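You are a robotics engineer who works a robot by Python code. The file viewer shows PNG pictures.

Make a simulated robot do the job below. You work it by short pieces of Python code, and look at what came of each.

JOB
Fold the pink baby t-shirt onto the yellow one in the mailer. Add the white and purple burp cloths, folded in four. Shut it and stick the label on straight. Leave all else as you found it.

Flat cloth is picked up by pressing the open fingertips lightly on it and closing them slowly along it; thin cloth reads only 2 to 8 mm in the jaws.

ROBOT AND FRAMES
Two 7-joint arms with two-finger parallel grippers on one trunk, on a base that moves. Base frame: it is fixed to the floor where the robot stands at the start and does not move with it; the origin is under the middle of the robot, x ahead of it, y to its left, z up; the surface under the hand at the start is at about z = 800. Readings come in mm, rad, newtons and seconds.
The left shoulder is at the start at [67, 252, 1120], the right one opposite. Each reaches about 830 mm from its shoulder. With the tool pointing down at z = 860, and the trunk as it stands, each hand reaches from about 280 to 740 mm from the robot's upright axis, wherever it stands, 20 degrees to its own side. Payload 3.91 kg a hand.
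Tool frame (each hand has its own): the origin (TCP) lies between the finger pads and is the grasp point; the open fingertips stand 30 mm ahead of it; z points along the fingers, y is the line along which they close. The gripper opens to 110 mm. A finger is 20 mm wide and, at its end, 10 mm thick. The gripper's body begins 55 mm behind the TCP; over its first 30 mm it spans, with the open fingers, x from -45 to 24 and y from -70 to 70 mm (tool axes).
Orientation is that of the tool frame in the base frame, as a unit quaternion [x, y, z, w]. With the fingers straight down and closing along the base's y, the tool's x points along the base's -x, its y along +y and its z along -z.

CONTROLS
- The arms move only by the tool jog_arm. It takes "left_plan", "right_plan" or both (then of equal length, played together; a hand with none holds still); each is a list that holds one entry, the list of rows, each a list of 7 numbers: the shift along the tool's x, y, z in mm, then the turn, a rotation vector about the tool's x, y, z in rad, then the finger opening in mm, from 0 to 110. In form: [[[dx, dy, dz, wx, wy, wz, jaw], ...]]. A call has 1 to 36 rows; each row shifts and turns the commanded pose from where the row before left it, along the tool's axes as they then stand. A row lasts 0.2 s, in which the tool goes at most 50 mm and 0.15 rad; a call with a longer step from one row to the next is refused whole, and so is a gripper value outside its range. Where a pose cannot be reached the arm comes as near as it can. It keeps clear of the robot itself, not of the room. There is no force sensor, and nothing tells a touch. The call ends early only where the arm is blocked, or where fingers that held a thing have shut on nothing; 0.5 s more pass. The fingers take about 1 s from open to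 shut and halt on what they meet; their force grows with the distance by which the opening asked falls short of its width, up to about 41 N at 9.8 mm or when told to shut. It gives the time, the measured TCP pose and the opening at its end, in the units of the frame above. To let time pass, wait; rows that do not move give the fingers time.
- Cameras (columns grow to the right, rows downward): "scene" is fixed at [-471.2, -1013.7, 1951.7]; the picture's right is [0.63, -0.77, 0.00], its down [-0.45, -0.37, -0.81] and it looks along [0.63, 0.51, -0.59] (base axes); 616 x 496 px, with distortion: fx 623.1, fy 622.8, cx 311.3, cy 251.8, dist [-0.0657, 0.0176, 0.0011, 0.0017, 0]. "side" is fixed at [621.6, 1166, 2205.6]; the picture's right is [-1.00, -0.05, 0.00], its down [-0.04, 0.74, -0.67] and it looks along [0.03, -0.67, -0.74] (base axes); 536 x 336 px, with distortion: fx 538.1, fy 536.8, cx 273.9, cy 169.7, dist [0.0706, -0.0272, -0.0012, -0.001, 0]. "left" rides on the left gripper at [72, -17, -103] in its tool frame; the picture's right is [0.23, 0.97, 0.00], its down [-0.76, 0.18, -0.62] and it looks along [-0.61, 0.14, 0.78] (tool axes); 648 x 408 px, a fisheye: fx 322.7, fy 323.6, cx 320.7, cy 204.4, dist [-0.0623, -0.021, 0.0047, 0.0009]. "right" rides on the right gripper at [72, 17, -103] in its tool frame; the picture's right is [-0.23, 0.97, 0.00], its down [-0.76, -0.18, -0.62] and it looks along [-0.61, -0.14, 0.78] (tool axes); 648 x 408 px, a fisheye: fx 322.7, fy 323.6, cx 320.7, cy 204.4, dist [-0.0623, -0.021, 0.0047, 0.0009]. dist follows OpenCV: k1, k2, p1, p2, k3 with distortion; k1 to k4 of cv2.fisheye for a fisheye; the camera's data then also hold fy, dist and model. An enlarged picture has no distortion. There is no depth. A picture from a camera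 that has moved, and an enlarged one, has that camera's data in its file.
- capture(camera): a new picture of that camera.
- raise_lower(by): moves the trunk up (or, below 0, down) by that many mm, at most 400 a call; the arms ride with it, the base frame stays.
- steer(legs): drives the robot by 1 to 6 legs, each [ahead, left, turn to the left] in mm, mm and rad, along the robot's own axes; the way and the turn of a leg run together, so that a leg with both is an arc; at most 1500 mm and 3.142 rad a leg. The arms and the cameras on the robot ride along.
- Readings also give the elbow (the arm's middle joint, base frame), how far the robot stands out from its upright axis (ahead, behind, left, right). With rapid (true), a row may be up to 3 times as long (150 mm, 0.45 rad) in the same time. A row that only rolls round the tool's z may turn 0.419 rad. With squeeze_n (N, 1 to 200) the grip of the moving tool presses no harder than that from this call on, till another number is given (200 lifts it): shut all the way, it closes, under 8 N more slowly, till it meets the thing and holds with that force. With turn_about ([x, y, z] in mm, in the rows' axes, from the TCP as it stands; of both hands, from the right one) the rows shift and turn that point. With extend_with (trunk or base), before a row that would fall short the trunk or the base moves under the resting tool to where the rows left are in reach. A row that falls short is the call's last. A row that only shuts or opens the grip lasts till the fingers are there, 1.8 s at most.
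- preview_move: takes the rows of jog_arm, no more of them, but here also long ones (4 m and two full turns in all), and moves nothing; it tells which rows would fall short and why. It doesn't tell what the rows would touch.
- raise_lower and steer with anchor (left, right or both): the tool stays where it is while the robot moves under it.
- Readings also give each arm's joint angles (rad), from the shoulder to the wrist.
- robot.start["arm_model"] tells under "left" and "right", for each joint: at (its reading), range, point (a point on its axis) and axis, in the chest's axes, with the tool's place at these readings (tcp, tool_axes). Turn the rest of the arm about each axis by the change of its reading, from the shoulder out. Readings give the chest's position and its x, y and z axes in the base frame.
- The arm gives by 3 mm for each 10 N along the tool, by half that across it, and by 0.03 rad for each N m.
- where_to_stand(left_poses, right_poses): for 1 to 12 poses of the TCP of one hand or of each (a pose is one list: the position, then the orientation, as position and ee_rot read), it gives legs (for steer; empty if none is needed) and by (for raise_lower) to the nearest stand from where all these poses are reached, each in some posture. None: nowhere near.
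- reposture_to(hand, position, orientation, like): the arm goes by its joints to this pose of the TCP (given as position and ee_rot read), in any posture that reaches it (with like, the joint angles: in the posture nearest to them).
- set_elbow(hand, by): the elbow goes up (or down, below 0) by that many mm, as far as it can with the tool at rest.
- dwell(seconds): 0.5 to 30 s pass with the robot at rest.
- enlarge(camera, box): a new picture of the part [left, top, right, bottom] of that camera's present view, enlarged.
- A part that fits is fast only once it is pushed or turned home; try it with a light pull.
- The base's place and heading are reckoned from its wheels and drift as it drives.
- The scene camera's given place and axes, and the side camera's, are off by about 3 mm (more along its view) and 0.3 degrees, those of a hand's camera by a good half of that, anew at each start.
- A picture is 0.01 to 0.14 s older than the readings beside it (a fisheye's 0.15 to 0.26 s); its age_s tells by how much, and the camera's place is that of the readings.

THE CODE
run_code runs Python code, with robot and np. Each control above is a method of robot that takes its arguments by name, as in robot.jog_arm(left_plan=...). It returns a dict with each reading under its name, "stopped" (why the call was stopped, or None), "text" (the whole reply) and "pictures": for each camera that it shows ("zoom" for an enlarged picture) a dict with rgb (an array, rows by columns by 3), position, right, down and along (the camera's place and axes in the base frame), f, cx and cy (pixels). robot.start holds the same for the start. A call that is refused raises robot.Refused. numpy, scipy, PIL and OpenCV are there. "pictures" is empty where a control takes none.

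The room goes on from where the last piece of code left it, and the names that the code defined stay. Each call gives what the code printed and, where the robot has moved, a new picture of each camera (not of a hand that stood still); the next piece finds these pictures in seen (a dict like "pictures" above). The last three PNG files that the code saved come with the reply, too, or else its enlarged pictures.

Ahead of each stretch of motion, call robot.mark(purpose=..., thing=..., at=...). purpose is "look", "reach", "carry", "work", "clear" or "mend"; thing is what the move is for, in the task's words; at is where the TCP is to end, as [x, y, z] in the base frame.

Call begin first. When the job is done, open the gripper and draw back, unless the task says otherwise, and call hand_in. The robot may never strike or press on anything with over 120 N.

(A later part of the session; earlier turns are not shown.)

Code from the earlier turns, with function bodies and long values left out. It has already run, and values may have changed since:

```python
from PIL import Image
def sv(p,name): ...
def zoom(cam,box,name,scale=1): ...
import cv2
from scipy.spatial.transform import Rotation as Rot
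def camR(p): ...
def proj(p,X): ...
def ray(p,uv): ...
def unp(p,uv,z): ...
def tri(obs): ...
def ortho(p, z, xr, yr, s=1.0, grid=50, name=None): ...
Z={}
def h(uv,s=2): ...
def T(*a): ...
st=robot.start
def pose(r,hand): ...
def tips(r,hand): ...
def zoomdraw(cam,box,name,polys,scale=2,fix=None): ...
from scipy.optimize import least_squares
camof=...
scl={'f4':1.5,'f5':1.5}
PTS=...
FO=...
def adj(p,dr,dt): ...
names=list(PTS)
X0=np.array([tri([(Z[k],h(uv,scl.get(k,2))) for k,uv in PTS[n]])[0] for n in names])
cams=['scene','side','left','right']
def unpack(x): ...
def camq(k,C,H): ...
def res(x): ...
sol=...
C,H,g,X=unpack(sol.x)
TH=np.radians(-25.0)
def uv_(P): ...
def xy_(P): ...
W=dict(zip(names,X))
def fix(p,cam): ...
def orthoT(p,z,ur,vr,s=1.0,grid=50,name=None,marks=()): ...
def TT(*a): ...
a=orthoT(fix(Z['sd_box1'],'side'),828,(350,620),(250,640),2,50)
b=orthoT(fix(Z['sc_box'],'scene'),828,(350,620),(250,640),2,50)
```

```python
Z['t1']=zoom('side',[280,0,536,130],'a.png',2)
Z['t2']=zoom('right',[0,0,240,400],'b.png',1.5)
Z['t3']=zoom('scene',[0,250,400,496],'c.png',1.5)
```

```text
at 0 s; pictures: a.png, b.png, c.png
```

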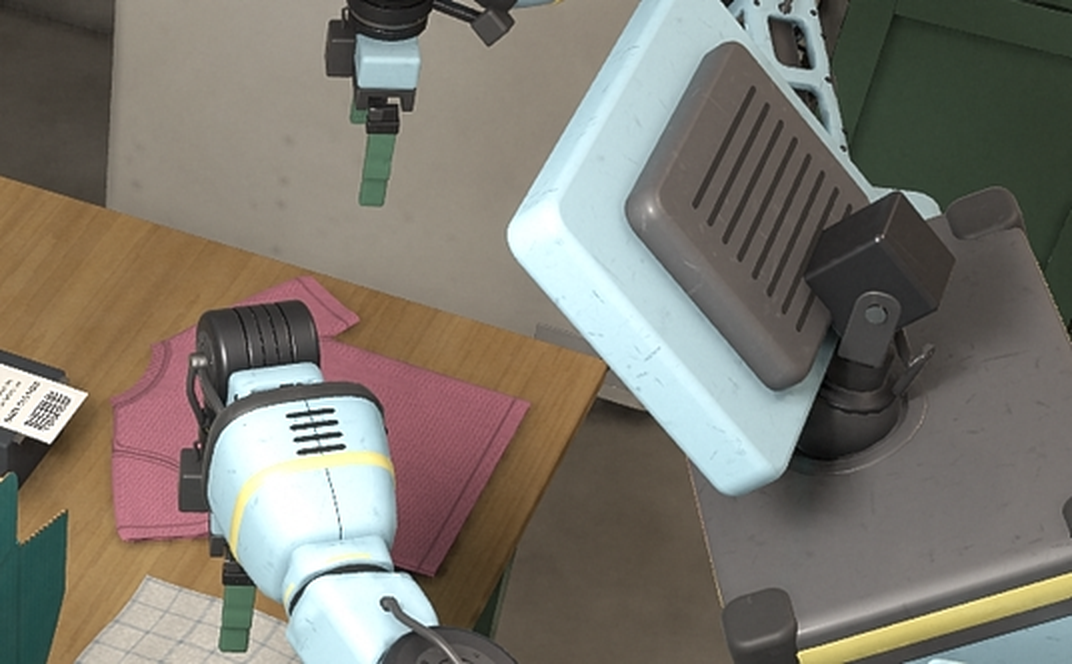

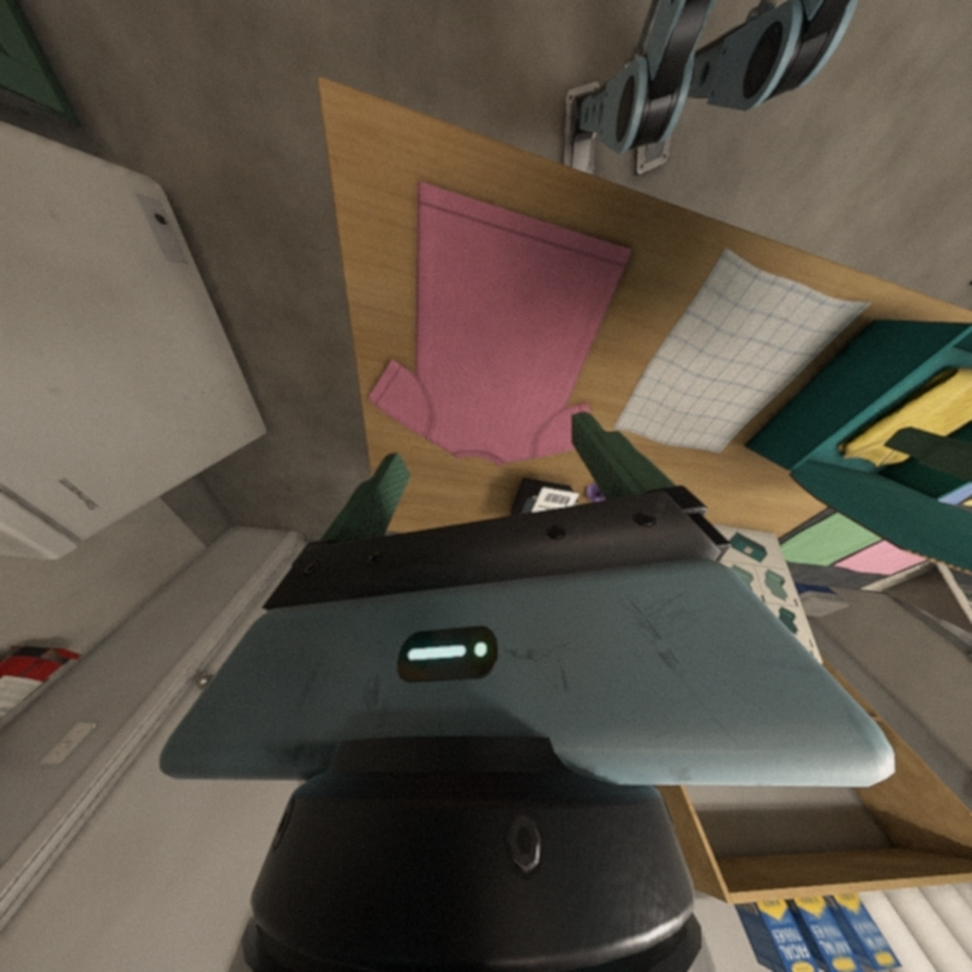

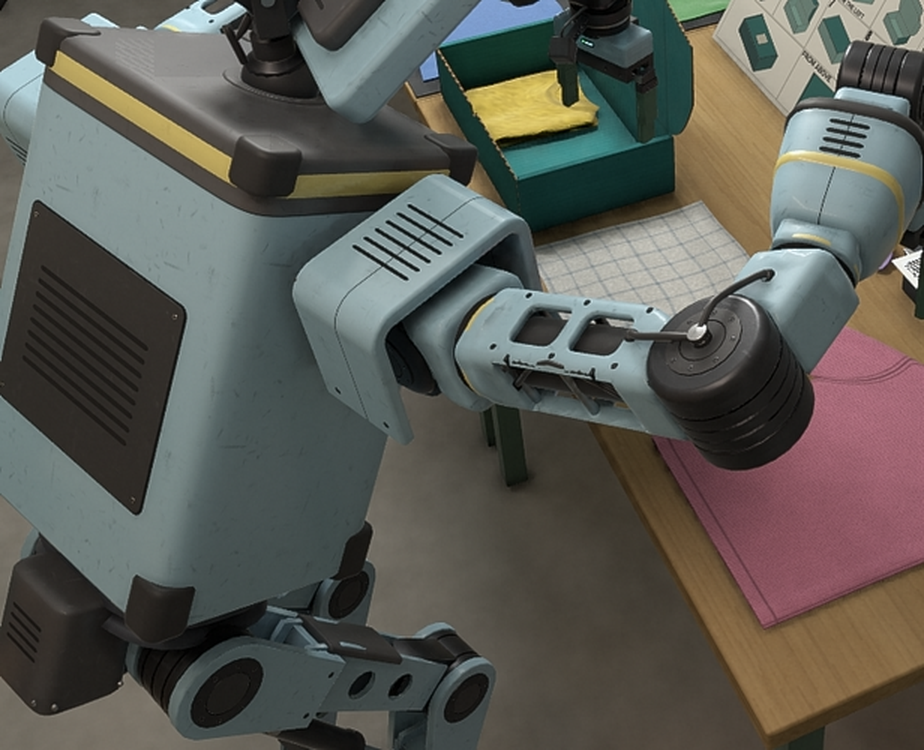

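```python
for z in (0,60,120):
    print(z,uv_(unp(Z['t2'],[h((160,185),1.5),h((265,433),1.5),h((78,125),1.5)],z)).round())
print(tri([(fix(Z['t1'],'side'),h((640,407))),(Z['t2'],h((160,185),1.5))]))
print(uv_(unp(Z['t2'],[h((320,78),1.5)],799)))
AM=robot.start['arm_model']
def fk(hand,q):
    m=AM[hand]; R=np.eye(3); t=np.zeros(3); pts=[]
    for i in range(7):
        a=np.array(m['axis'][i]); a/=np.linalg.norm(a); p=np.array(m['point'][i]); pts.append(R@p+t)
        Ri=Rot.from_rotvec(a*(q[i]-m['at'][i])).as_matrix()
        t=R@(p-Ri@p)+t; R=R@Ri
    return R@np.array(m['tcp'])+t,R@np.array(m['tool_axes']).T,np.array(pts)
def chest(r): return np.array(r['chest position'],float),np.array(r['chest axes'],float).T
cp,cR=chest(st)
for hd in('left','right'):
    p,R,pts=fk(hd,st[hd+'_joint angles']); print(cp+cR@p,(cR@R).round(3)); print((pts@cR.T+cp).round())
```

```text
0 [[  395. -1432.     0.]
 [ 1308. -1439.     0.]
 [  314. -1599.     0.]]
60 [[  399. -1377.    60.]
 [ 1267. -1384.    60.]
 [  322. -1535.    60.]]
120 [[  403. -1321.   120.]
 [ 1226. -1328.   120.]
 [  331. -1471.   120.]]
(array([ -198.3, -1387.2,    91.1]), array([7.3, 7.3]))
[[ 343.5258 -498.1996  799.    ]]
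[ 495.6306  -45.9906 1039.6594] [[-1.    -0.003 -0.002]
 [-0.003  1.     0.009]
 [ 0.002  0.009 -1.   ]]
[[  67.  182. 1120.]
 [  67.  252. 1120.]
 [ 165.  258. 1138.]
 [ 395.  240. 1183.]
 [ 447.  153. 1201.]
 [ 496.  -48. 1230.]
 [ 496.  -47. 1175.]]
[ 377.1644 -496.6414 1114.9043] [[-1.     0.003 -0.   ]
 [ 0.003  1.     0.002]
 [ 0.     0.002 -1.   ]]
[[  67. -182. 1120.]
 [  67. -252. 1120.]
 [  64. -347. 1151.]
 [  85. -566. 1233.]
 [ 183. -562. 1263.]
 [ 377. -497. 1305.]
 [ 377. -497. 1250.]]
at 0 s; pictures: none, as the robot has not moved
```

```python
from scipy.spatial.transform import Slerp, RotationSpline
from scipy.interpolate import PchipInterpolator, CubicSpline
RT=Rot.from_euler('z',TH).as_matrix()
def ori(yaw=0,pu=0,pv=0):
    # table frame; yaw in degrees about the vertical, then fingers leaned toward +u by pu and toward +v by pv
    R=Rot.from_euler('z',yaw,degrees=True).as_matrix()@np.diag([-1.,1,-1])
    return Rot.from_euler('x',pv,degrees=True).as_matrix()@Rot.from_euler('y',-pu,degrees=True).as_matrix()@R
def tip2tcp(tip,R): return np.array(tip,float)-30*R[:,2]
def ik(hand,p,R,q0,stand,cz=None):
    # stand (u,v,heading deg in table frame); returns q, pos err, rot err, elbow
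    cp,cR=cz if cz is not None else chest(st)
    Rs=Rot.from_euler('z',stand[2],degrees=True).as_matrix(); o=np.array([stand[0],stand[1],0.])
    pc=cR.T@(Rs.T@(p-o)-cp); Rc=cR.T@Rs.T@R
    rg=np.array(AM[hand]['range'])
    def f(q):
        a,b,_=fk(hand,q); return np.r_[a-pc,200*Rot.from_matrix(b@Rc.T).as_rotvec(),1.0*(q-q0)]
    s=least_squares(f,np.clip(q0,rg[:,0]+.06,rg[:,1]-.06),bounds=(rg[:,0]+.05,rg[:,1]-.05))
    pts=fk(hand,s.x)[2]; pts=(Rs@(cR@pts.T+cp[:,None])).T+o
    return s.x,np.linalg.norm(s.fun[:3]),np.linalg.norm(s.fun[3:6])/200,pts
def test(hand,poses,stand,q0=None,cz=None):
    q=np.array(st[hand+'_joint angles']) if q0 is None else np.array(q0)
    for tip,R in poses:
        q,e,er,pts=ik(hand,tip2tcp(tip,R),R,q,stand,cz); print(hand,np.round(tip),q.round(2),'err %.0f %.2f'%(e,er),'elbow',pts[3].round())
stand=(50,-265,0)
test('left',[((620,-85,800),ori()),((620,-190,910),ori()),((620,-300,810),ori())],stand)
test('right',[((410,-150,800),ori()),((410,-230,810),ori())],stand)
test('right',[((620,-445,800),ori()),((620,-230,810),ori())],stand)
test('left',[((410,-380,800),ori()),((410,-300,810),ori())],stand)
test('left',[((410,-215,800),ori(-90,0,-12)),((560,-215,950),ori(-90,0,-12)),((720,-215,820),ori(-90,0,-12))],stand)
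test('left',[((410,-215,800),ori(90,0,-12)),((720,-215,820),ori(90,0,-12))],stand)
```

```text
left [620 -85 800] [ 1.94  0.55 -1.68  1.46  1.48 -1.38  0.92] err 0 0.00 elbow [ 413.  136. 1080.]
left [ 620 -190  910] [ 2.1   0.32 -1.6   1.37  1.61 -1.56  1.06] err 0 0.00 elbow [ 442.   62. 1132.]
left [ 620 -300  810] [ 1.94 -0.02 -1.67  1.03  1.52 -1.42  1.06] err 0 0.00 elbow [ 446.  -49. 1077.]
right [ 410 -150  800] [-1.1   2.52  1.28  2.26  1.29 -0.84  1.69] err 149 0.52 elbow [ 403. -689. 1104.]
right [ 410 -230  810] [-1.1   2.52  1.3   2.26  1.33 -1.01  1.67] err 92 0.36 elbow [ 404. -688. 1105.]
right [ 620 -445  800] [-1.1   2.52  1.32  1.57  1.54 -1.23  0.95] err 15 0.07 elbow [ 404. -688. 1106.]
right [ 620 -230  810] [-1.1   2.52  1.35  1.84  1.43 -0.9   1.25] err 125 0.46 elbow [ 404. -688. 1107.]
left [ 410 -380  800] [ 1.91 -0.1  -1.73  1.64  1.41 -1.44  1.77] err 0 0.00 elbow [ 441.  -76. 1065.]
left [ 410 -300  810] [ 1.95  0.14 -1.74  1.91  1.4  -1.44  1.79] err 0 0.00 elbow [ 448.    3. 1076.]
left [ 410 -215  800] [ 1.96  0.54 -1.82  2.19  1.29 -1.17  0.12] err 0 0.00 elbow [ 416.  132. 1082.]
left [ 560 -215  950] [ 2.15  0.46 -1.55  1.68  1.73 -1.42 -0.35] err 0 0.00 elbow [ 427.  109. 1147.]
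left [ 720 -215  820] [ 1.93  0.04 -1.59  0.61  1.69 -1.34 -1.03] err 0 0.00 elbow [ 448.  -29. 1075.]
left [ 410 -215  800] [ 1.18  0.42 -1.01  2.19  0.97 -1.85  2.95] err 0 0.00 elbow [329. 100. 888.]
left [ 720 -215  820] [ 1.74 -0.02 -0.93  0.61  1.05 -1.54  2.07] err 0 0.00 elbow [ 438.  -43. 1033.]
at 0 s; pictures: none, as the robot has not moved
```

```python
class G: pass
G.last=st
G.D=np.zeros(3)   # drift: believed = world(table frame) rotated by D[2] about G.piv plus D[:2]
G.piv=np.zeros(3)
G.off={'left':np.zeros(3),'right':np.zeros(3)}  # told minus true, per hand
def T2B(p,R,hand):
    Rd=Rot.from_euler('z',G.D[2]).as_matrix()
    q=Rd@(np.array(p,float)-G.piv)+G.piv+np.r_[G.D[:2],0]+G.off[hand]
    return RT@q,RT@Rd@R
def B2T(p,R,hand):
    Rd=Rot.from_euler('z',G.D[2]).as_matrix()
    q=RT.T@np.array(p,float)-G.off[hand]-np.r_[G.D[:2],0]-G.piv
    return Rd.T@q+G.piv,Rd.T@RT.T@R
def cur(hand,r=None):
    r=r or G.last; p,R=B2T(*pose(r,hand),hand); return p+30*R[:,2],R,r[hand+'_grip_width']
def rel(p0,R0,seq):
    rows=[]
    for p,R,j in seq:
        rows.append([float(x) for x in np.r_[R0.T@(p-p0),Rot.from_matrix(R0.T@R).as_rotvec(),j]]); p0,R0=p,R
    return rows
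def sample(start,wps,smooth=True):
    # wps: (tip,R,jaw,n rows); gives per-row (tip,R,jaw)
    t=np.r_[0,np.cumsum([w[3] for w in wps])]
    P=np.array([start[0]]+[w[0] for w in wps],float); Rs=Rot.from_matrix([start[1]]+[w[1] for w in wps]); J=[start[2]]+[w[2] for w in wps]
    tt=np.arange(1,t[-1]+1)
    Pi=PchipInterpolator(t,P)(tt) if smooth and len(t)>2 else np.array([np.interp(tt,t,P[:,i]) for i in range(3)]).T
    return list(zip(Pi,Slerp(t,Rs)(tt).as_matrix(),np.clip(np.interp(tt,t,J),0,110)))
def mkrows(hand,start,seq):
    p0,R0=T2B(tip2tcp(start[0],start[1]),start[1],hand)
    return rel(p0,R0,[T2B(tip2tcp(t,R),R,hand)+(j,) for t,R,j in seq])
def chk(rows):
    a=np.array(rows); return np.linalg.norm(a[:,:3],axis=1).max().round(1),np.linalg.norm(a[:,3:6],axis=1).max().round(3)
# virtual preview: pretend that the robot stands at 'stand'
def vprev(hand,stand,wps):
    x,y,hd=G.last['robot x, y, heading']; Rb=Rot.from_euler('z',hd).as_matrix(); Rs=Rot.from_euler('z',stand[2],degrees=True).as_matrix()
    seq=[(Rb@Rs.T@(tip2tcp(t,R)-np.array([stand[0],stand[1],0]))+np.array([x,y,0]),Rb@Rs.T@R,50.) for t,R in wps]
    rows=rel(*pose(G.last,hand),seq)
    r=robot.preview_move(**{hand+'_plan':[rows]}); print(r['text']); return r
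r=vprev('right',(50,-265,0),[((410,-150,900),ori()),((410,-150,800),ori()),((410,-230,810),ori()),((620,-445,900),ori()),((620,-445,800),ori()),((620,-230,810),ori()),((410,-315,800),ori(90,0,12)),((720,-315,820),ori(90,0,12))])
print(r.keys())
test('right',[((410,-150,800),ori()),((410,-230,810),ori())],stand,q0=[2,.5,-1.6,1.5,1.5,-1.4,1])
test('right',[((410,-150,800),ori()),((410,-230,810),ori())],stand,q0=[2,.5,1.6,1.5,-1.5,-1.4,-1])
test('right',[((410,-150,800),ori()),((410,-230,810),ori())],stand,q0=[1.2,.8,-1,1.8,1.5,-1.4,1])
```

```text
right hand would fall short: row 1, 2, 3, 4, 5, 6, 7, 8 (row 1: joint 2 at its end (1 is at the shoulder); short by 229.0 mm and 0.0 rad; another posture of the arm reaches the last pose; with extend_with the robot looks for a place from which the rows are in reach)
dict_keys(['stopped', 'text', 'right hand would fall short', 'pictures'])
right [ 410 -150  800] [ 1.87 -0.1  -1.7   1.64  1.37 -1.48  1.76] err 0 0.00 elbow [ 439. -455. 1054.]
right [ 410 -230  810] [ 1.9   0.14 -1.7   1.91  1.37 -1.48  1.78] err 0 0.00 elbow [ 446. -535. 1063.]
right [ 410 -150  800] [ 1.73 -0.35  2.52  0.08 -2.03 -1.75  0.26] err 191 0.80 elbow [ 410. -419.  993.]
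right [ 410 -230  810] [ 1.77 -0.35  2.52  0.08 -2.19 -1.86  0.31] err 174 0.75 elbow [ 415. -419. 1005.]
right [ 410 -150  800] [ 1.54 -0.11 -1.39  1.64  1.05 -1.82  1.63] err 0 0.00 elbow [ 403. -452.  959.]
right [ 410 -230  810] [ 1.52  0.12 -1.35  1.91  1.09 -1.87  1.65] err 0 0.00 elbow [ 407. -529.  954.]
at 0 s; pictures: scene, side
```

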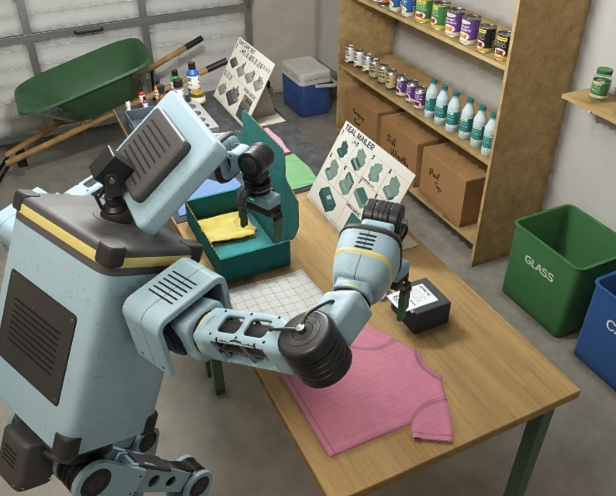

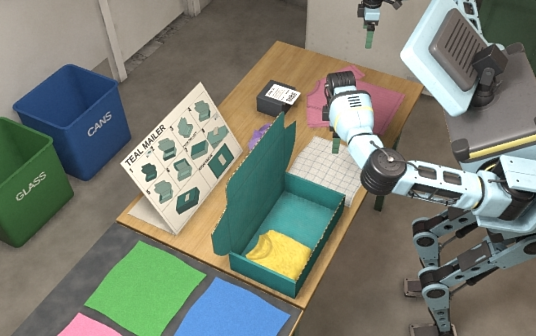

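```python
QN=np.array([1.9,.5,-1.65,1.7,1.5,-1.4,1.2])
def segd(a,b,c,d):
    t=np.linspace(0,1,25)[:,None]; A=a+(b-a)*t; B=c+(d-c)*t
    return np.linalg.norm(A[:,None]-B[None],axis=2).min()
def test2(pairs,stand,cz=None,ql=QN,qr=QN):
    for (tl,Rl),(tr,Rr) in pairs:
        ql,el,_,pl=ik('left',tip2tcp(tl,Rl),Rl,ql,stand,cz); qr,er,_,pr=ik('right',tip2tcp(tr,Rr),Rr,qr,stand,cz)
        L=[pl[3],pl[5],np.array(tl,float)]; R_=[pr[3],pr[5],np.array(tr,float)]
        d=[segd(L[i],L[i+1],R_[j],R_[j+1]) for i in(0,1) for j in(0,1)]
        print(np.round(tl),ql.round(2),'%.0f'%el,'|',np.round(tr),qr.round(2),'%.0f'%er,'gap',np.round(d))
pairs=[(((627,-440,800),ori(-32)),((420,-385,800),ori())),
(((627,-335,900),ori(0)),((420,-335,850),ori())),
(((627,-235,815),ori(32,0,-20)),((420,-295,810),ori(0,0,-20))),
(((627,-92,800),ori(32)),((420,-147,800),ori())),
(((627,-300,815),ori(-32,0,20)),((420,-236,810),ori(0,0,20))),
(((410,-215,800),ori(-90,0,-12)),((410,-315,800),ori(90,0,12))),
(((720,-215,820),ori(-90,0,-12)),((720,-315,820),ori(90,0,12)))]
for stand in[(90,-330,0),(90,-230,-12),(100,-180,-20)]:
    print(stand); test2(pairs,stand)
```

```text
(90, -330, 0)
[ 627 -440  800] [ 1.91 -0.21 -1.67  0.91  1.49 -1.43  0.58] 0 | [ 420 -385  800] [ 1.85  0.42 -1.71  2.2   1.28 -1.51  1.81] 0 gap [152. 152. 197. 214.]
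[ 627 -335  900] [ 2.07  0.15 -1.58  1.36  1.58 -1.56  1.21] 0 | [ 420 -335  850] [ 1.92  0.26 -1.61  2.13  1.41 -1.58  1.87] 0 gap [193. 193. 203. 207.]
[ 627 -235  815] [ 1.82  0.6  -1.52  1.61  1.56 -1.2   1.53] 0 | [ 420 -295  810] [ 1.9  -0.1  -1.75  1.74  1.48 -1.78  1.87] 0 gap [202. 202. 214. 214.]
[627 -92 800] [ 1.91  0.75 -1.64  1.64  1.44 -1.4   1.46] 0 | [ 420 -147  800] [ 1.83 -0.31 -1.68  1.46  1.35 -1.51  1.78] 0 gap [189. 189. 214. 214.]
[ 627 -300  815] [ 1.98 -0.   -1.77  1.18  1.44 -1.68  0.64] 0 | [ 420 -236  810] [ 1.74  0.19 -1.62  2.02  1.15 -1.27  1.85] 0 gap [159. 159. 193. 215.]
[ 410 -215  800] [ 1.91  0.77 -1.82  2.4   1.21 -1.21  0.1 ] 0 | [ 410 -315  800] [ 1.97  0.3  -1.85  2.17  1.25 -1.18  0.36] 0 gap [191. 187. 187. 100.]
[ 720 -215  820] [ 1.9   0.37 -1.55  1.1   1.61 -1.33 -0.86] 0 | [ 720 -315  820] [ 1.91  0.02 -1.57  0.82  1.61 -1.32 -0.79] 0 gap [192. 187. 187. 100.]
(90, -230, -12)
[ 627 -440  800] [ 1.9  -0.24 -1.66  0.75  1.5  -1.43  0.65] 0 | [ 420 -385  800] [ 1.88  0.51 -1.73  2.19  1.3  -1.46  1.49] 0 gap [162. 162. 214. 214.]
[ 627 -335  900] [ 2.07  0.17 -1.58  1.35  1.58 -1.56  1.38] 0 | [ 420 -335  850] [ 1.96  0.35 -1.64  2.16  1.43 -1.54  1.6 ] 0 gap [205. 205. 207. 207.]
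[ 627 -235  815] [ 1.81  0.67 -1.53  1.74  1.47 -1.16  1.81] 0 | [ 420 -295  810] [ 1.95 -0.02 -1.79  1.87  1.44 -1.74  1.71] 0 gap [215. 215. 214. 214.]
[627 -92 800] [ 1.89  0.85 -1.64  1.82  1.41 -1.41  1.75] 0 | [ 420 -147  800] [ 1.84 -0.22 -1.7   1.65  1.34 -1.51  1.69] 0 gap [210. 210. 214. 214.]
[ 627 -300  815] [ 1.96  0.02 -1.73  1.13  1.46 -1.72  0.78] 0 | [ 420 -236  810] [ 1.76  0.29 -1.62  2.07  1.24 -1.24  1.58] 0 gap [177. 177. 211. 215.]
[ 410 -215  800] [ 1.85  0.65 -1.78  2.41  1.11 -1.29  0.46] 0 | [ 410 -315  800] [ 1.95  0.42 -1.82  2.18  1.31 -1.18  0.02] 0 gap [191. 187. 187. 100.]
[ 720 -215  820] [ 1.88  0.51 -1.52  1.3   1.54 -1.32 -0.59] 0 | [ 720 -315  820] [ 1.91 -0.18 -1.53  0.48  1.63 -1.38 -1.14] 0 gap [192. 187. 187. 100.]
(100, -180, -20)
[ 627 -440  800] [ 1.91 -0.17 -1.65  0.79  1.5  -1.42  0.75] 0 | [ 420 -385  800] [ 1.9   0.51 -1.74  2.14  1.32 -1.44  1.31] 0 gap [176. 176. 214. 214.]
[ 627 -335  900] [ 2.07  0.25 -1.58  1.4   1.58 -1.56  1.51] 0 | [ 420 -335  850] [ 1.98  0.36 -1.65  2.13  1.44 -1.52  1.43] 0 gap [211. 211. 207. 207.]
[ 627 -235  815] [ 1.81  0.75 -1.54  1.84  1.4  -1.14  1.99] 0 | [ 420 -295  810] [ 1.97 -0.01 -1.81  1.9   1.41 -1.73  1.6 ] 0 gap [216. 216. 214. 214.]
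[627 -92 800] [ 1.87  0.95 -1.63  1.95  1.38 -1.41  1.93] 0 | [ 420 -147  800] [ 1.84 -0.21 -1.71  1.73  1.34 -1.51  1.61] 0 gap [214. 214. 214. 214.]
[ 627 -300  815] [ 1.95  0.09 -1.71  1.18  1.48 -1.74  0.89] 0 | [ 420 -236  810] [ 1.76  0.3  -1.62  2.06  1.3  -1.24  1.41] 0 gap [190. 190. 215. 215.]
[ 410 -215  800] [ 1.83  0.61 -1.77  2.43  1.06 -1.34  0.66] 0 | [ 410 -315  800] [ 1.93  0.44 -1.79  2.15  1.35 -1.2  -0.18] 0 gap [191. 187. 187. 100.]
[ 720 -215  820] [ 1.86  0.63 -1.51  1.45  1.5  -1.3  -0.42] 0 | [ 720 -315  820] [ 1.91 -0.35 -1.56  0.24  1.68 -1.37 -1.35] 6 gap [193. 189. 189. 100.]
at 0 s; pictures: none, as the robot has not moved
```

```python
def stand_now():
    x,y,hd=G.last['robot x, y, heading']; p,R=B2T(np.array([x,y,0.])+RT@G.off['left'],Rot.from_euler('z',hd).as_matrix(),'left')
    return np.array([p[0],p[1],np.degrees(np.arctan2(R[1,0],R[0,0]))])
def leg_to(s,frm=None):
    c=stand_now() if frm is None else np.array(frm,float); th=np.radians(s[2]-c[2]); d=np.array(s[:2])-c[:2]
    a=np.radians(c[2])+th/2; k=np.sinc(th/2/np.pi)
    return [float((d[0]*np.cos(a)+d[1]*np.sin(a))/k),float((-d[0]*np.sin(a)+d[1]*np.cos(a))/k),float(th)]
def mark(purpose,thing,hand,tip,R):
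    robot.mark(purpose=purpose,thing=thing,at=[float(round(x,1)) for x in T2B(tip2tcp(tip,R),R,hand)[0]])
def show(r=None,full=False):
    r=r or G.last
    if r.get('stopped'): print('STOPPED',r['stopped'])
    if full: print(r['text'])
    for hd in('left','right'):
        t,R,w=cur(hd,r); print(hd,'tip',t.round(1),'z',R[:,2].round(3),'y',R[:,1].round(3),'jaw',w,'q',np.round(r[hd+'_joint angles'],2))
    print('t',r['t'],'stand',stand_now().round(1),'chest',r['chest position'])
def upd(r):
    G.last={**G.last,**r}; return r
print(stand_now(),leg_to((85,-270,-8)))
mark('reach','pink baby t-shirt','left',(627,-440,850),ori(-32))
r=upd(robot.steer(legs=[leg_to((85,-270,-8))])); show(full=True)
```

```text
[-0.9659  2.308  25.1146] [45.11522282176059, -286.0326274087386, -0.5779586531581288]
t: 3.2
left_position: [342.4, -604.0, 1039.9]
left_ee_rot: [0.297, 0.955, 0.004, 0.0]
left_grip_width: 109.9
left_joint angles: [2.246, 0.054, -1.478, 1.363, 1.73, -1.716, 1.333]
left_elbow: [422.0, -312.1, 1183.1]
right_position: [-13.0, -906.7, 1115.4]
right_ee_rot: [0.301, 0.954, 0.001, 0.001]
right_grip_width: 109.9
right_joint angles: [0.595, 1.89, 0.204, 1.838, 1.969, -1.77, 0.328]
right_elbow: [-293.1, -797.0, 1233.0]
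trunk travel left (down, up): [-384.0, 130.0]
robot x, y, heading: [-41.9, -284.4, -0.604]
stands out: [540.0, 300.0, 320.0, 640.0]
chest position: [1.4, -311.5, 1129.4]
chest axes: [[0.7232, -0.5031, -0.4731], [0.5709, 0.821, -0.0005], [0.3887, -0.2697, 0.881]]
left tip [ 565.5 -402.5 1009.9] z [-0.001  0.008 -1.   ] y [0.166 0.986 0.008] jaw 109.9 q [ 2.25  0.05 -1.48  1.36  1.73 -1.72  1.33]
right tip [ 371.5 -827.2 1085.4] z [ 0.002  0.002 -1.   ] y [0.174 0.985 0.003] jaw 109.9 q [ 0.6   1.89  0.2   1.84  1.97 -1.77  0.33]
t 3.2 stand [  82.2 -275.5   -9.6] chest [1.4, -311.5, 1129.4]
at 3 s; pictures: scene, right, left, side
```

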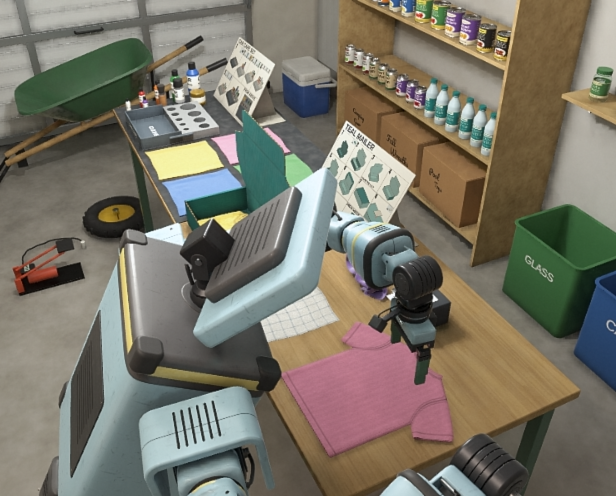

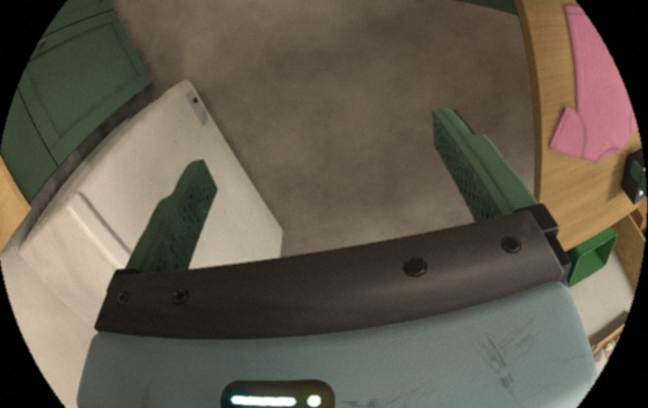

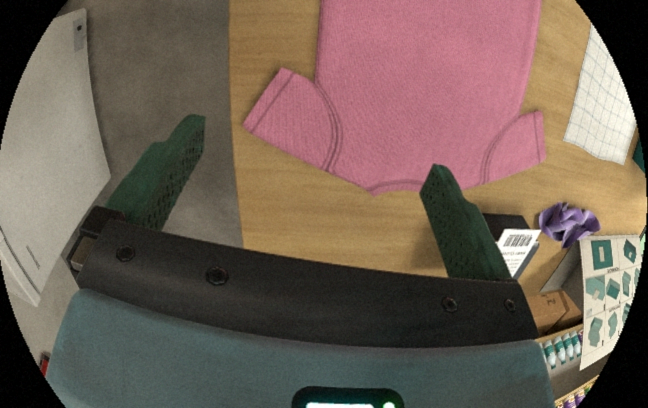

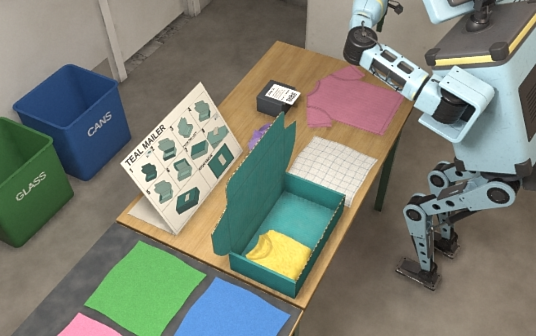

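```python
MT={}
for hd in('left','right'):
    p,R=pose(st,hd); MT[hd]=(R.T@C[hd][:3],R.T@C[hd][3:])
def wcam(p,cam,r=None):
    if cam in('scene','side'): return fix(p,cam)
    _,R=pose(r or G.last,cam); q=adj(p,R@MT[cam][0],R@MT[cam][1])
    pp,RR=B2T(q['position'],camR(q).T,cam); q['position']=RT@pp; RR=RT@RR
    q['right'],q['down'],q['along']=RR.T
    return q
def zm(cam,box,name=None,scale=1):
    p=robot.enlarge(camera=cam,box=[int(round(b)) for b in box])['pictures']['zoom']
    if name:
        im=Image.fromarray(p['rgb']); im.resize((int(im.width*scale),int(im.height*scale)),Image.LANCZOS).save(name)
    return wcam(p,cam)
SZ={'scene':(616,496),'side':(536,336),'left':(648,408),'right':(648,408)}
def look(cam,c,rad,name=None,scale=1):
    # enlarged picture about table point c with radius rad mm
    p=wcam(robot.capture(camera=cam)['pictures'][cam],cam)
    P=np.array([[c[0]+rad*a,c[1]+rad*b,c[2]] for a in(-1,0,1) for b in(-1,0,1)],float)
    uv=proj(p,xy_(P)); w,hh=SZ[cam]
    lo=np.clip(uv.min(0),0,[w-20,hh-20]); hi=np.clip(uv.max(0),lo+20,[w,hh])
    return zm(cam,[lo[0],lo[1],hi[0],hi[1]],name,scale)
A=zm('left',[200,0,640,260]); B=look('scene',(570,-265,801),230); Cc=look('side',(570,-265,801),230)
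ims=[orthoT(p,801,(330,800),(-520,0),1.5,50) for p in(A,B,Cc)]
Image.fromarray(np.hstack(ims[:2])).save('a.png'); Image.fromarray(ims[2]).save('b.png')
Z['pur1']=look('left',(767,82,810),110,'c.png',1.5)
```

```text
at 3 s; pictures: a.png, b.png, c.png
```

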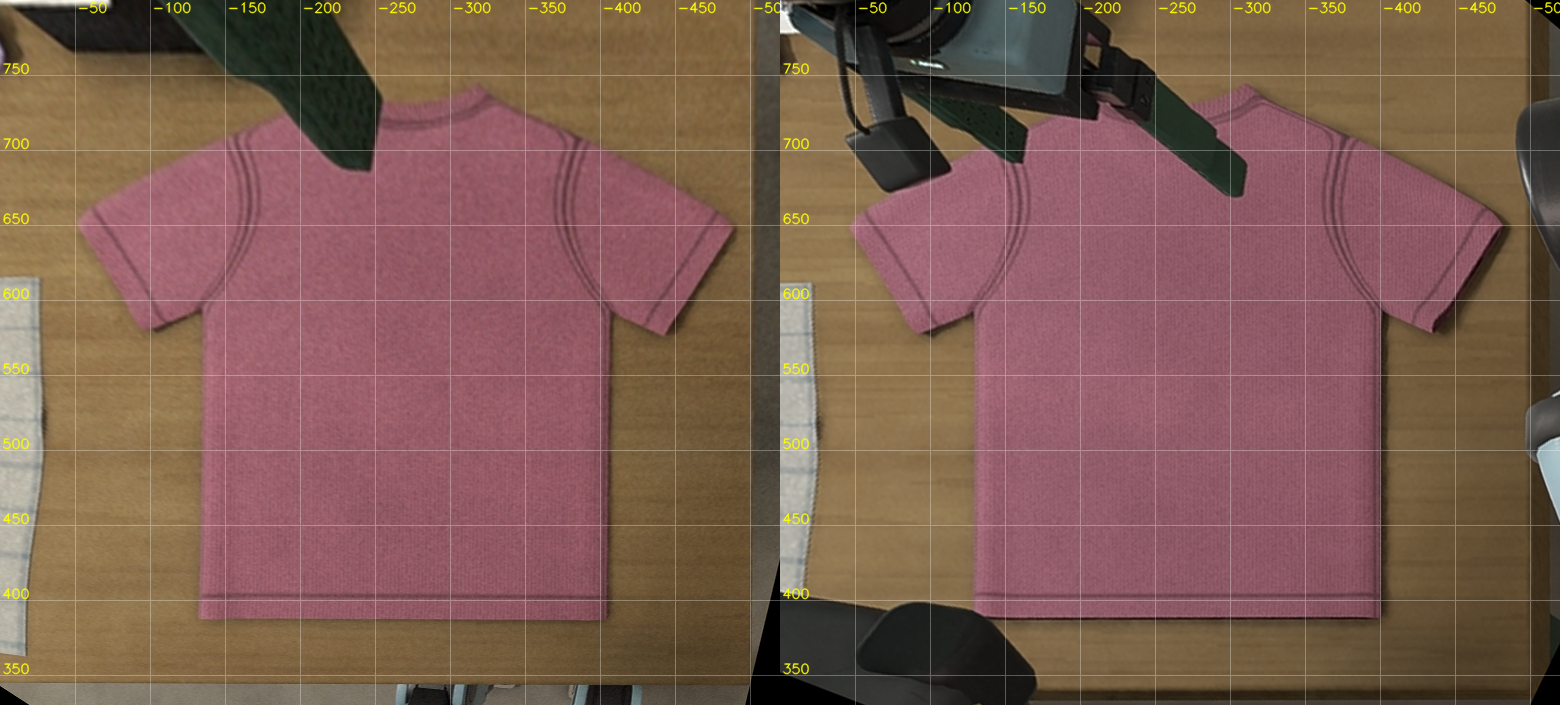

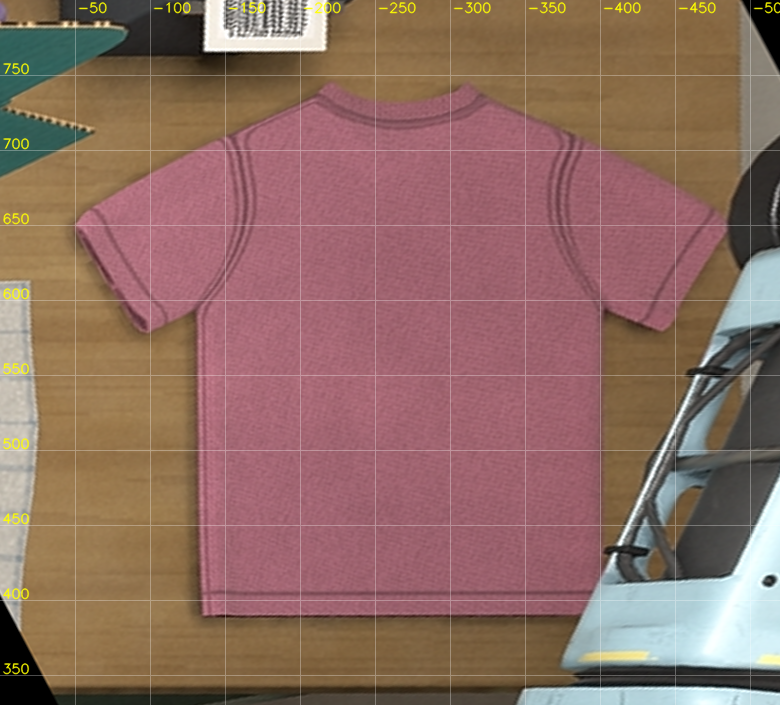

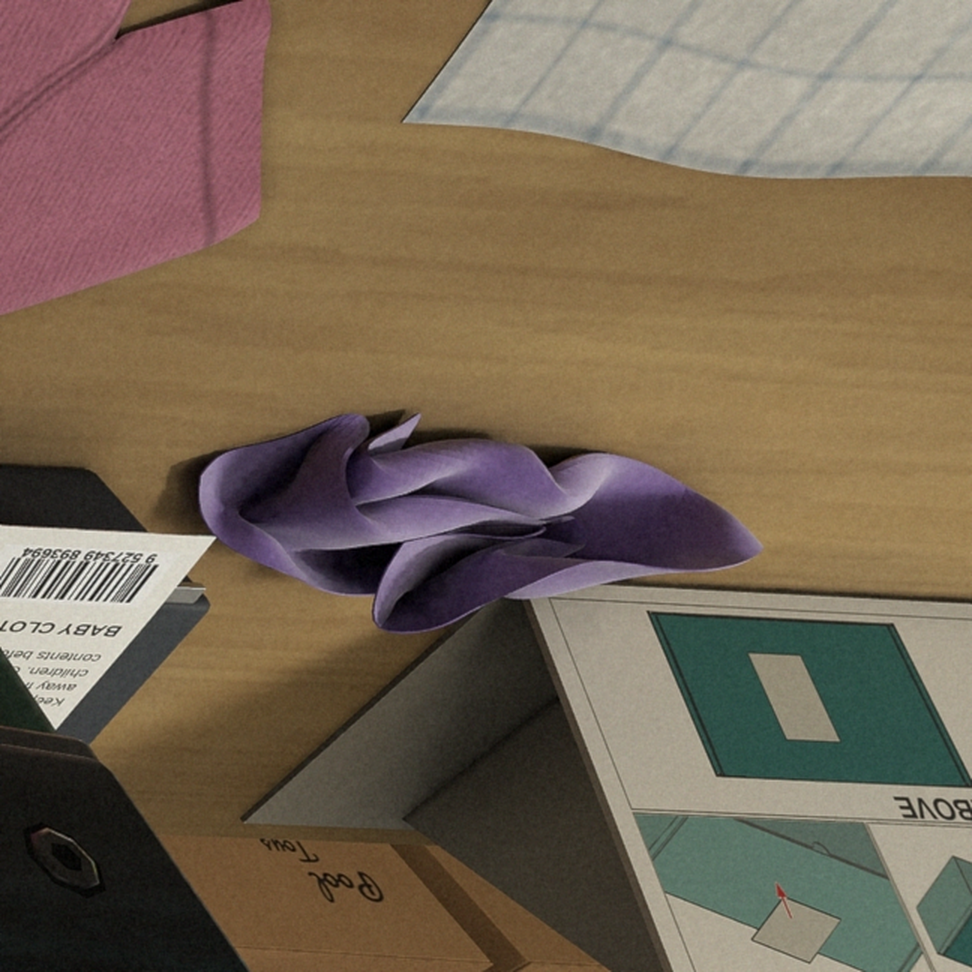

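```python
G.D=np.array([0,-4.,0]); G.piv=np.array([560,-265,0.])
G.cmd={}
def start_of(hand,usecmd):
    if usecmd and hand in G.cmd:
        p,R,j=G.cmd[hand]; p,R=B2T(p,R,hand); return p+30*R[:,2],R,j
    t,R,w=cur(hand); return t,R,(G.cmd[hand][2] if hand in G.cmd else w)
def go(left=None,right=None,usecmd=True,dry=False,smooth=True,quiet=False,**kw):
    plans={}; ends={}; n=0
    for hd,w in(('left',left),('right',right)):
        if w is None: continue
        s=start_of(hd,usecmd); seq=sample(s,w,smooth); rows=mkrows(hd,s,seq)
        t,R,j=seq[-1]; ends[hd]=T2B(tip2tcp(t,R),R,hd)+(float(j),)
        plans[hd+'_plan']=[rows]; m=chk(rows)
        if dry or m[0]>50 or m[1]>0.15: print(hd,len(rows),'rows, max step',m)
    if dry:
        r=robot.preview_move(**plans); print(r['text']); return r
    r=upd(robot.jog_arm(**plans,**kw)); G.cmd.update(ends)
    if not quiet:
        show(r)
        for hd in ends:
            p,R=pose(r,hd); print(hd,'meas-cmd',(RT.T@(p-ends[hd][0])).round(1),(RT.T@Rot.from_matrix(R@ends[hd][1].T).as_rotvec()).round(3))
    elif r['stopped']: print('STOPPED',r['stopped'])
    return r
def repos(hand,tip,R,like):
    p,Rb=T2B(tip2tcp(tip,R),R,hand)
    r=upd(robot.reposture_to(hand=hand,position=[float(x) for x in p],orientation=[float(x) for x in Rot.from_matrix(Rb).as_quat()],like=[float(x) for x in like]))
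    G.cmd[hand]=(p,Rb,G.cmd[hand][2] if hand in G.cmd else r[hand+'_grip_width']); show(r); return r
nR=np.array([-0.528,-0.849,0]); gS=np.array([614.5,-460,0])-29*nR
wl=[(gS+[0,0,835],ori(-32),40,7)]
go(left=wl,dry=True)
mark('reach','pink baby t-shirt','left',gS+[0,0,835],ori(-32))
go(left=wl)
```

```text
left 7 rows, max step (np.float64(27.1), np.float64(0.056))
every row is in reach
left tip [ 630.  -435.9  834.6] z [ 0.  0. -1.] y [0.532 0.847 0.   ] jaw 40.6 q [ 1.96 -0.12 -1.62  0.94  1.52 -1.48  0.68]
right tip [ 371.2 -824.1 1085.3] z [ 0.002  0.002 -1.   ] y [0.175 0.985 0.003] jaw 109.9 q [ 0.6   1.89  0.21  1.84  1.97 -1.77  0.33]
t 5.0 stand [  82.3 -271.8   -9.6] chest [1.1, -312.3, 1128.1]
left meas-cmd [ 0.2 -0.5 -0.4] [ 0.    -0.    -0.002]
at 5 s; pictures: scene, left, side
```

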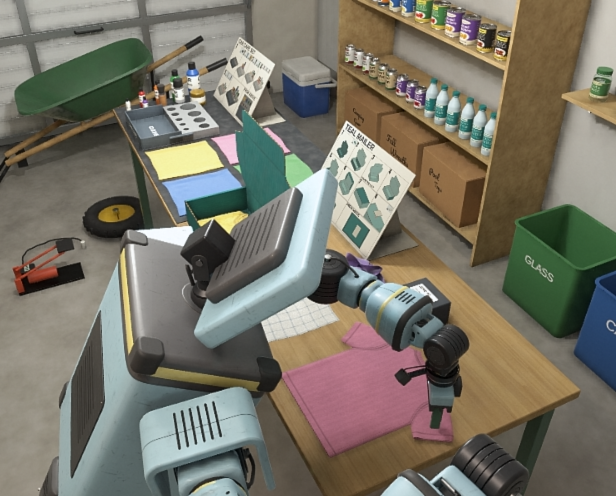

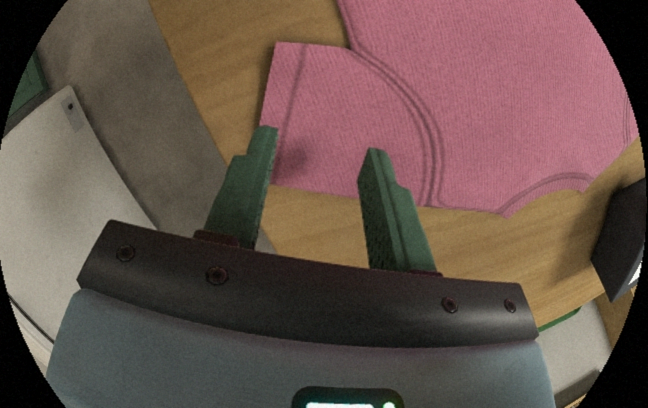

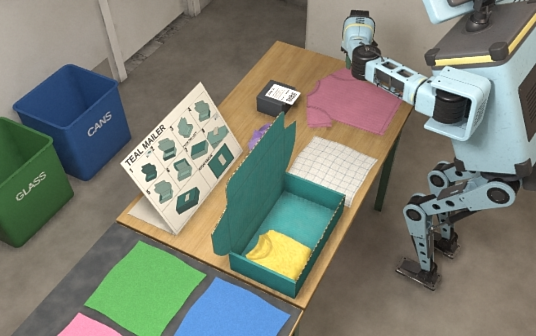

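```python
tipR=np.array([420,-377,870.]); s=stand_now()
qg=ik('right',tip2tcp(tipR,ori()),ori(),QN,s)[0]; q0=np.array(G.last['right_joint angles']); print(qg)
cp,cR=chest(G.last)
for a in np.linspace(0,1,7):
    p,R,pts=fk('right',q0+(qg-q0)*a); print(uv_(cp+cR@p).round(),uv_(cp+cR@pts[3]).round())
mark('reach','pink baby t-shirt','right',tipR,ori())
repos('right',tipR,ori(),qg);
```

```text
[ 2.0183  0.3995 -1.6279  2.1767  1.4939 -1.5332  1.6122]
[ 371. -828. 1115.] [  71. -846. 1232.]
[ 375. -816. 1028.] [  72. -865. 1149.]
[ 409. -750.  960.] [ 112. -865. 1075.]
[ 446. -647.  924.] [ 183. -847. 1029.]
[ 463. -532.  915.] [ 268. -809. 1019.]
[ 450. -436.  912.] [ 347. -756. 1047.]
[ 421. -381.  898.] [ 403. -688. 1102.]
left tip [ 630.  -436.2  834.9] z [ 0.002 -0.    -1.   ] y [0.53  0.848 0.001] jaw 40.6 q [ 1.96 -0.12 -1.63  0.94  1.52 -1.48  0.68]
right tip [ 419.6 -377.7  869.8] z [ 0.    -0.002 -1.   ] y [-0.001  1.    -0.002] jaw 109.9 q [ 1.99  0.4  -1.6   2.18  1.48 -1.57  1.61]
t 8.9 stand [  82.3 -271.8   -9.6] chest [0.9, -312.2, 1129.1]
at 9 s; pictures: scene, right, side
```

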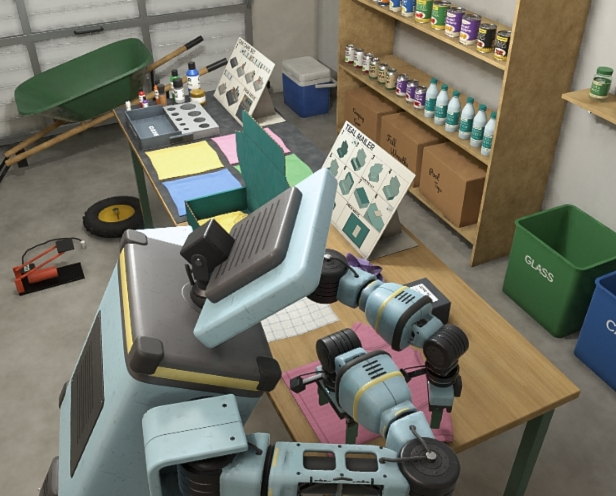

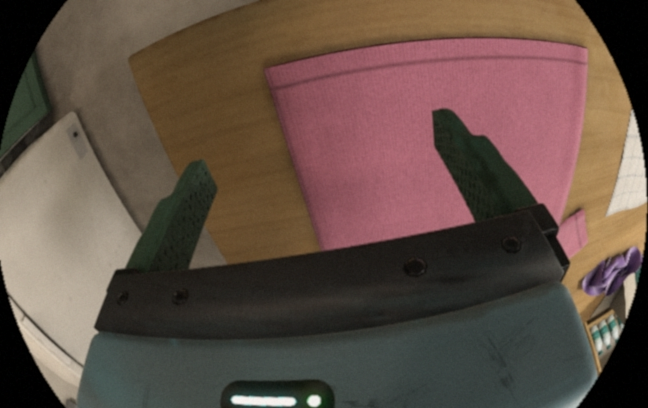

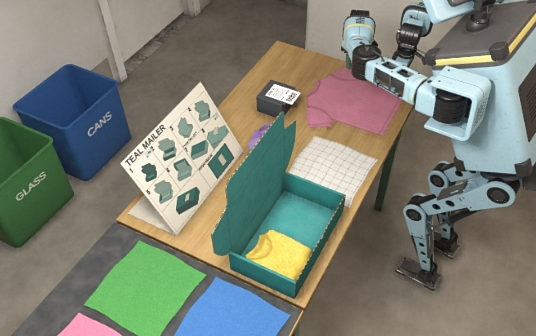

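```python
def feat(im):
    f=im.astype(np.float32)+5; return np.clip((f[...,2]/f[...,1]-0.75)/0.3,0,1)*(f[...,0]/f[...,1]>1.1)
def good(im):
    f=im.astype(np.float32)+5; m=(f[...,0]/f[...,1]>1.13)&(f.sum(-1)>150)
    return cv2.erode(m.astype(np.uint8),np.ones((9,9),np.uint8))>0
def reg(p,ref,ur,vr,z=801.5,yaw=True):
    b=orthoT(ref,z,ur,vr,1,0); fb=cv2.GaussianBlur(feat(b),(0,0),2); a0=orthoT(p,z,ur,vr,1,0); m=good(b)&good(a0)
    def f(x):
        q=adj(p,np.array([0,0,x[3]/200]),RT@x[:3]); return (cv2.GaussianBlur(feat(orthoT(q,z,ur,vr,1,0)),(0,0),2)-fb)[m]
    x=np.zeros(4)
    for it in range(8):
        r0=f(x); J=np.stack([(f(x+.7*e)-f(x-.7*e))/1.4 for e in np.eye(4)],1); x-=np.linalg.lstsq(J,r0,rcond=None)[0]
    return x.round(2),np.sqrt(np.mean(f(x)**2))
PL=zm('left',[180,0,648,260]); PR=zm('right',[200,0,648,260])
for nm,ref in(('scene',B),('side',Cc)):
    print(nm,'L',reg(PL,ref,(500,780),(-495,-190)),'R',reg(PR,ref,(360,620),(-450,-80)))
Image.fromarray(np.hstack([orthoT(PL,801.5,(500,780),(-520,-190),2,20),orthoT(PR,801.5,(340,620),(-450,-80),2,20)])).save('a.png')
def tipsT(hand):
    t,R,w=cur(hand); w/=2
    return xy_(np.array([[t+R@np.array([x,s*y,0]) for x,y in[(-10,w),(10,w),(10,w+10),(-10,w+10)]] for s in(-1,1)]))
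def drawtips(cam,hand,name,rad=45,scale=1.5):
    p=look(cam,cur(hand)[0],rad); im=cv2.resize(p['rgb'],None,fx=scale,fy=scale,interpolation=cv2.INTER_LANCZOS4)
    for P in tipsT(hand):
        cv2.polylines(im,[np.round(((proj(p,P)+.5)*scale-.5)*16).astype(np.int32)],True,(255,255,0),1,cv2.LINE_AA,4)
    Image.fromarray(im).save(name); return p
drawtips('scene','left','b.png');
```

```text
scene L (array([-0.67,  1.59,  2.07,  2.69]), np.float32(0.009495797)) R (array([-1.61,  2.  ,  6.35,  1.68]), np.float32(0.03275466))
side L (array([2.57, 2.23, 0.04, 2.97]), np.float32(0.025104374)) R (array([1.54, 5.25, 2.07, 1.75]), np.float32(0.040573746))
at 9 s; pictures: a.png, b.png
```

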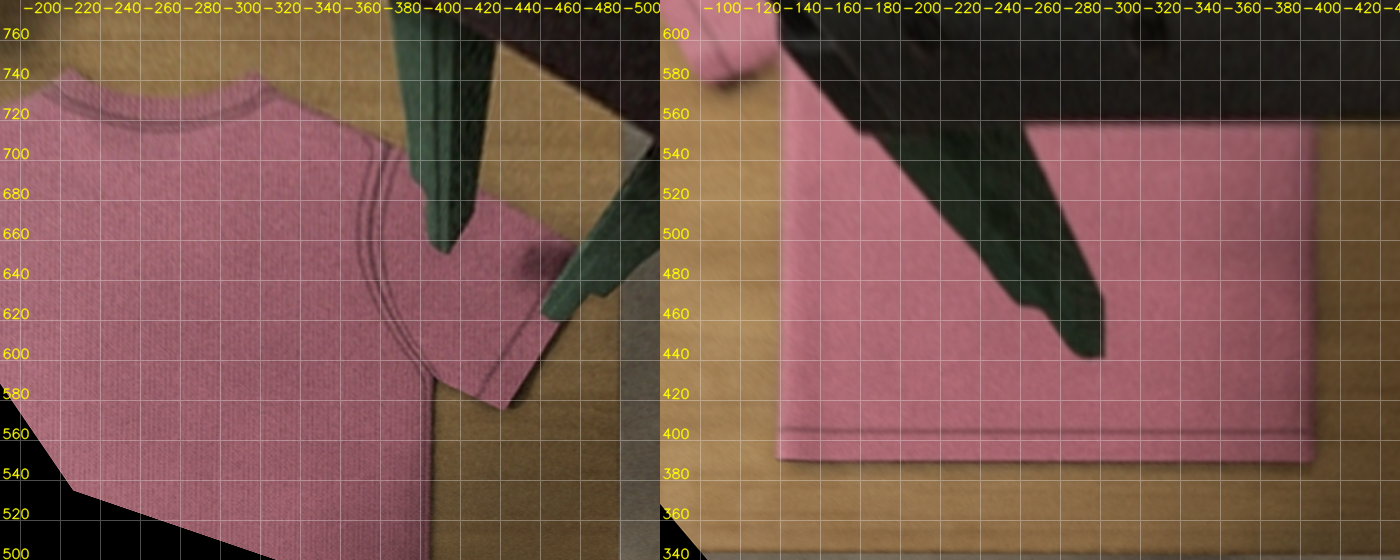

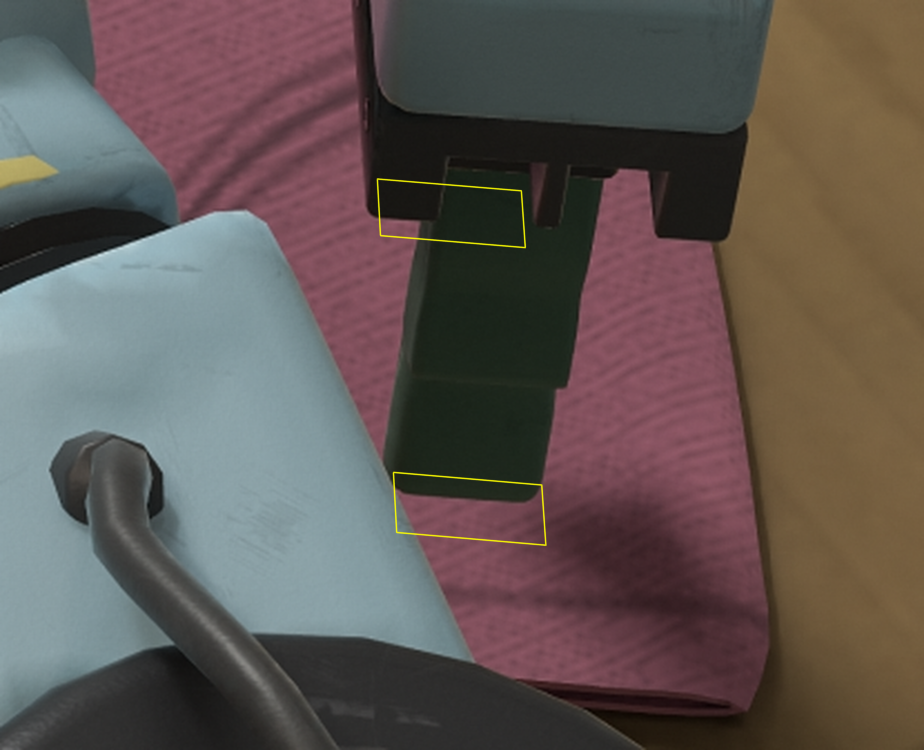

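```python
gL=np.array([626,-439,0.]); gR=np.array([420,-383,0.])
mark('reach','pink baby t-shirt','right',gR+[0,0,796.5],ori())
go(left=[(gL+[0,0,810],ori(-32),40,4),(gL+[0,0,798.5],ori(-32),40,3)],right=[(gR+[0,0,810],ori(),36,4),(gR+[0,0,796.5],ori(),36,3)])
def both(nameL='a.png',box=(200,60,440,220)):
    a=zm('left',box); b=zm('right',box); Image.fromarray(np.hstack([a['rgb'],b['rgb']])).save(nameL); return a,b
both(); drawtips('scene','left','b.png');
```

```text
left tip [ 626.1 -440.2  800. ] z [ 0.002 -0.002 -1.   ] y [ 0.532  0.847 -0.001] jaw 40.6 q [ 1.9  -0.14 -1.64  0.9   1.47 -1.43  0.67]
right tip [ 419.9 -383.   800.1] z [ 0.002  0.    -1.   ] y [-0.003  1.     0.   ] jaw 35.8 q [ 1.88  0.42 -1.72  2.14  1.3  -1.48  1.58]
t 10.7 stand [  82.3 -271.8   -9.6] chest [0.5, -311.7, 1129.5]
left meas-cmd [ 0.1 -1.1  1.5] [-0.002 -0.002 -0.002]
right meas-cmd [-0.2 -0.   3.6] [ 0.    -0.002  0.003]
at 11 s; pictures: scene, right, left, side, a.png, b.png
```

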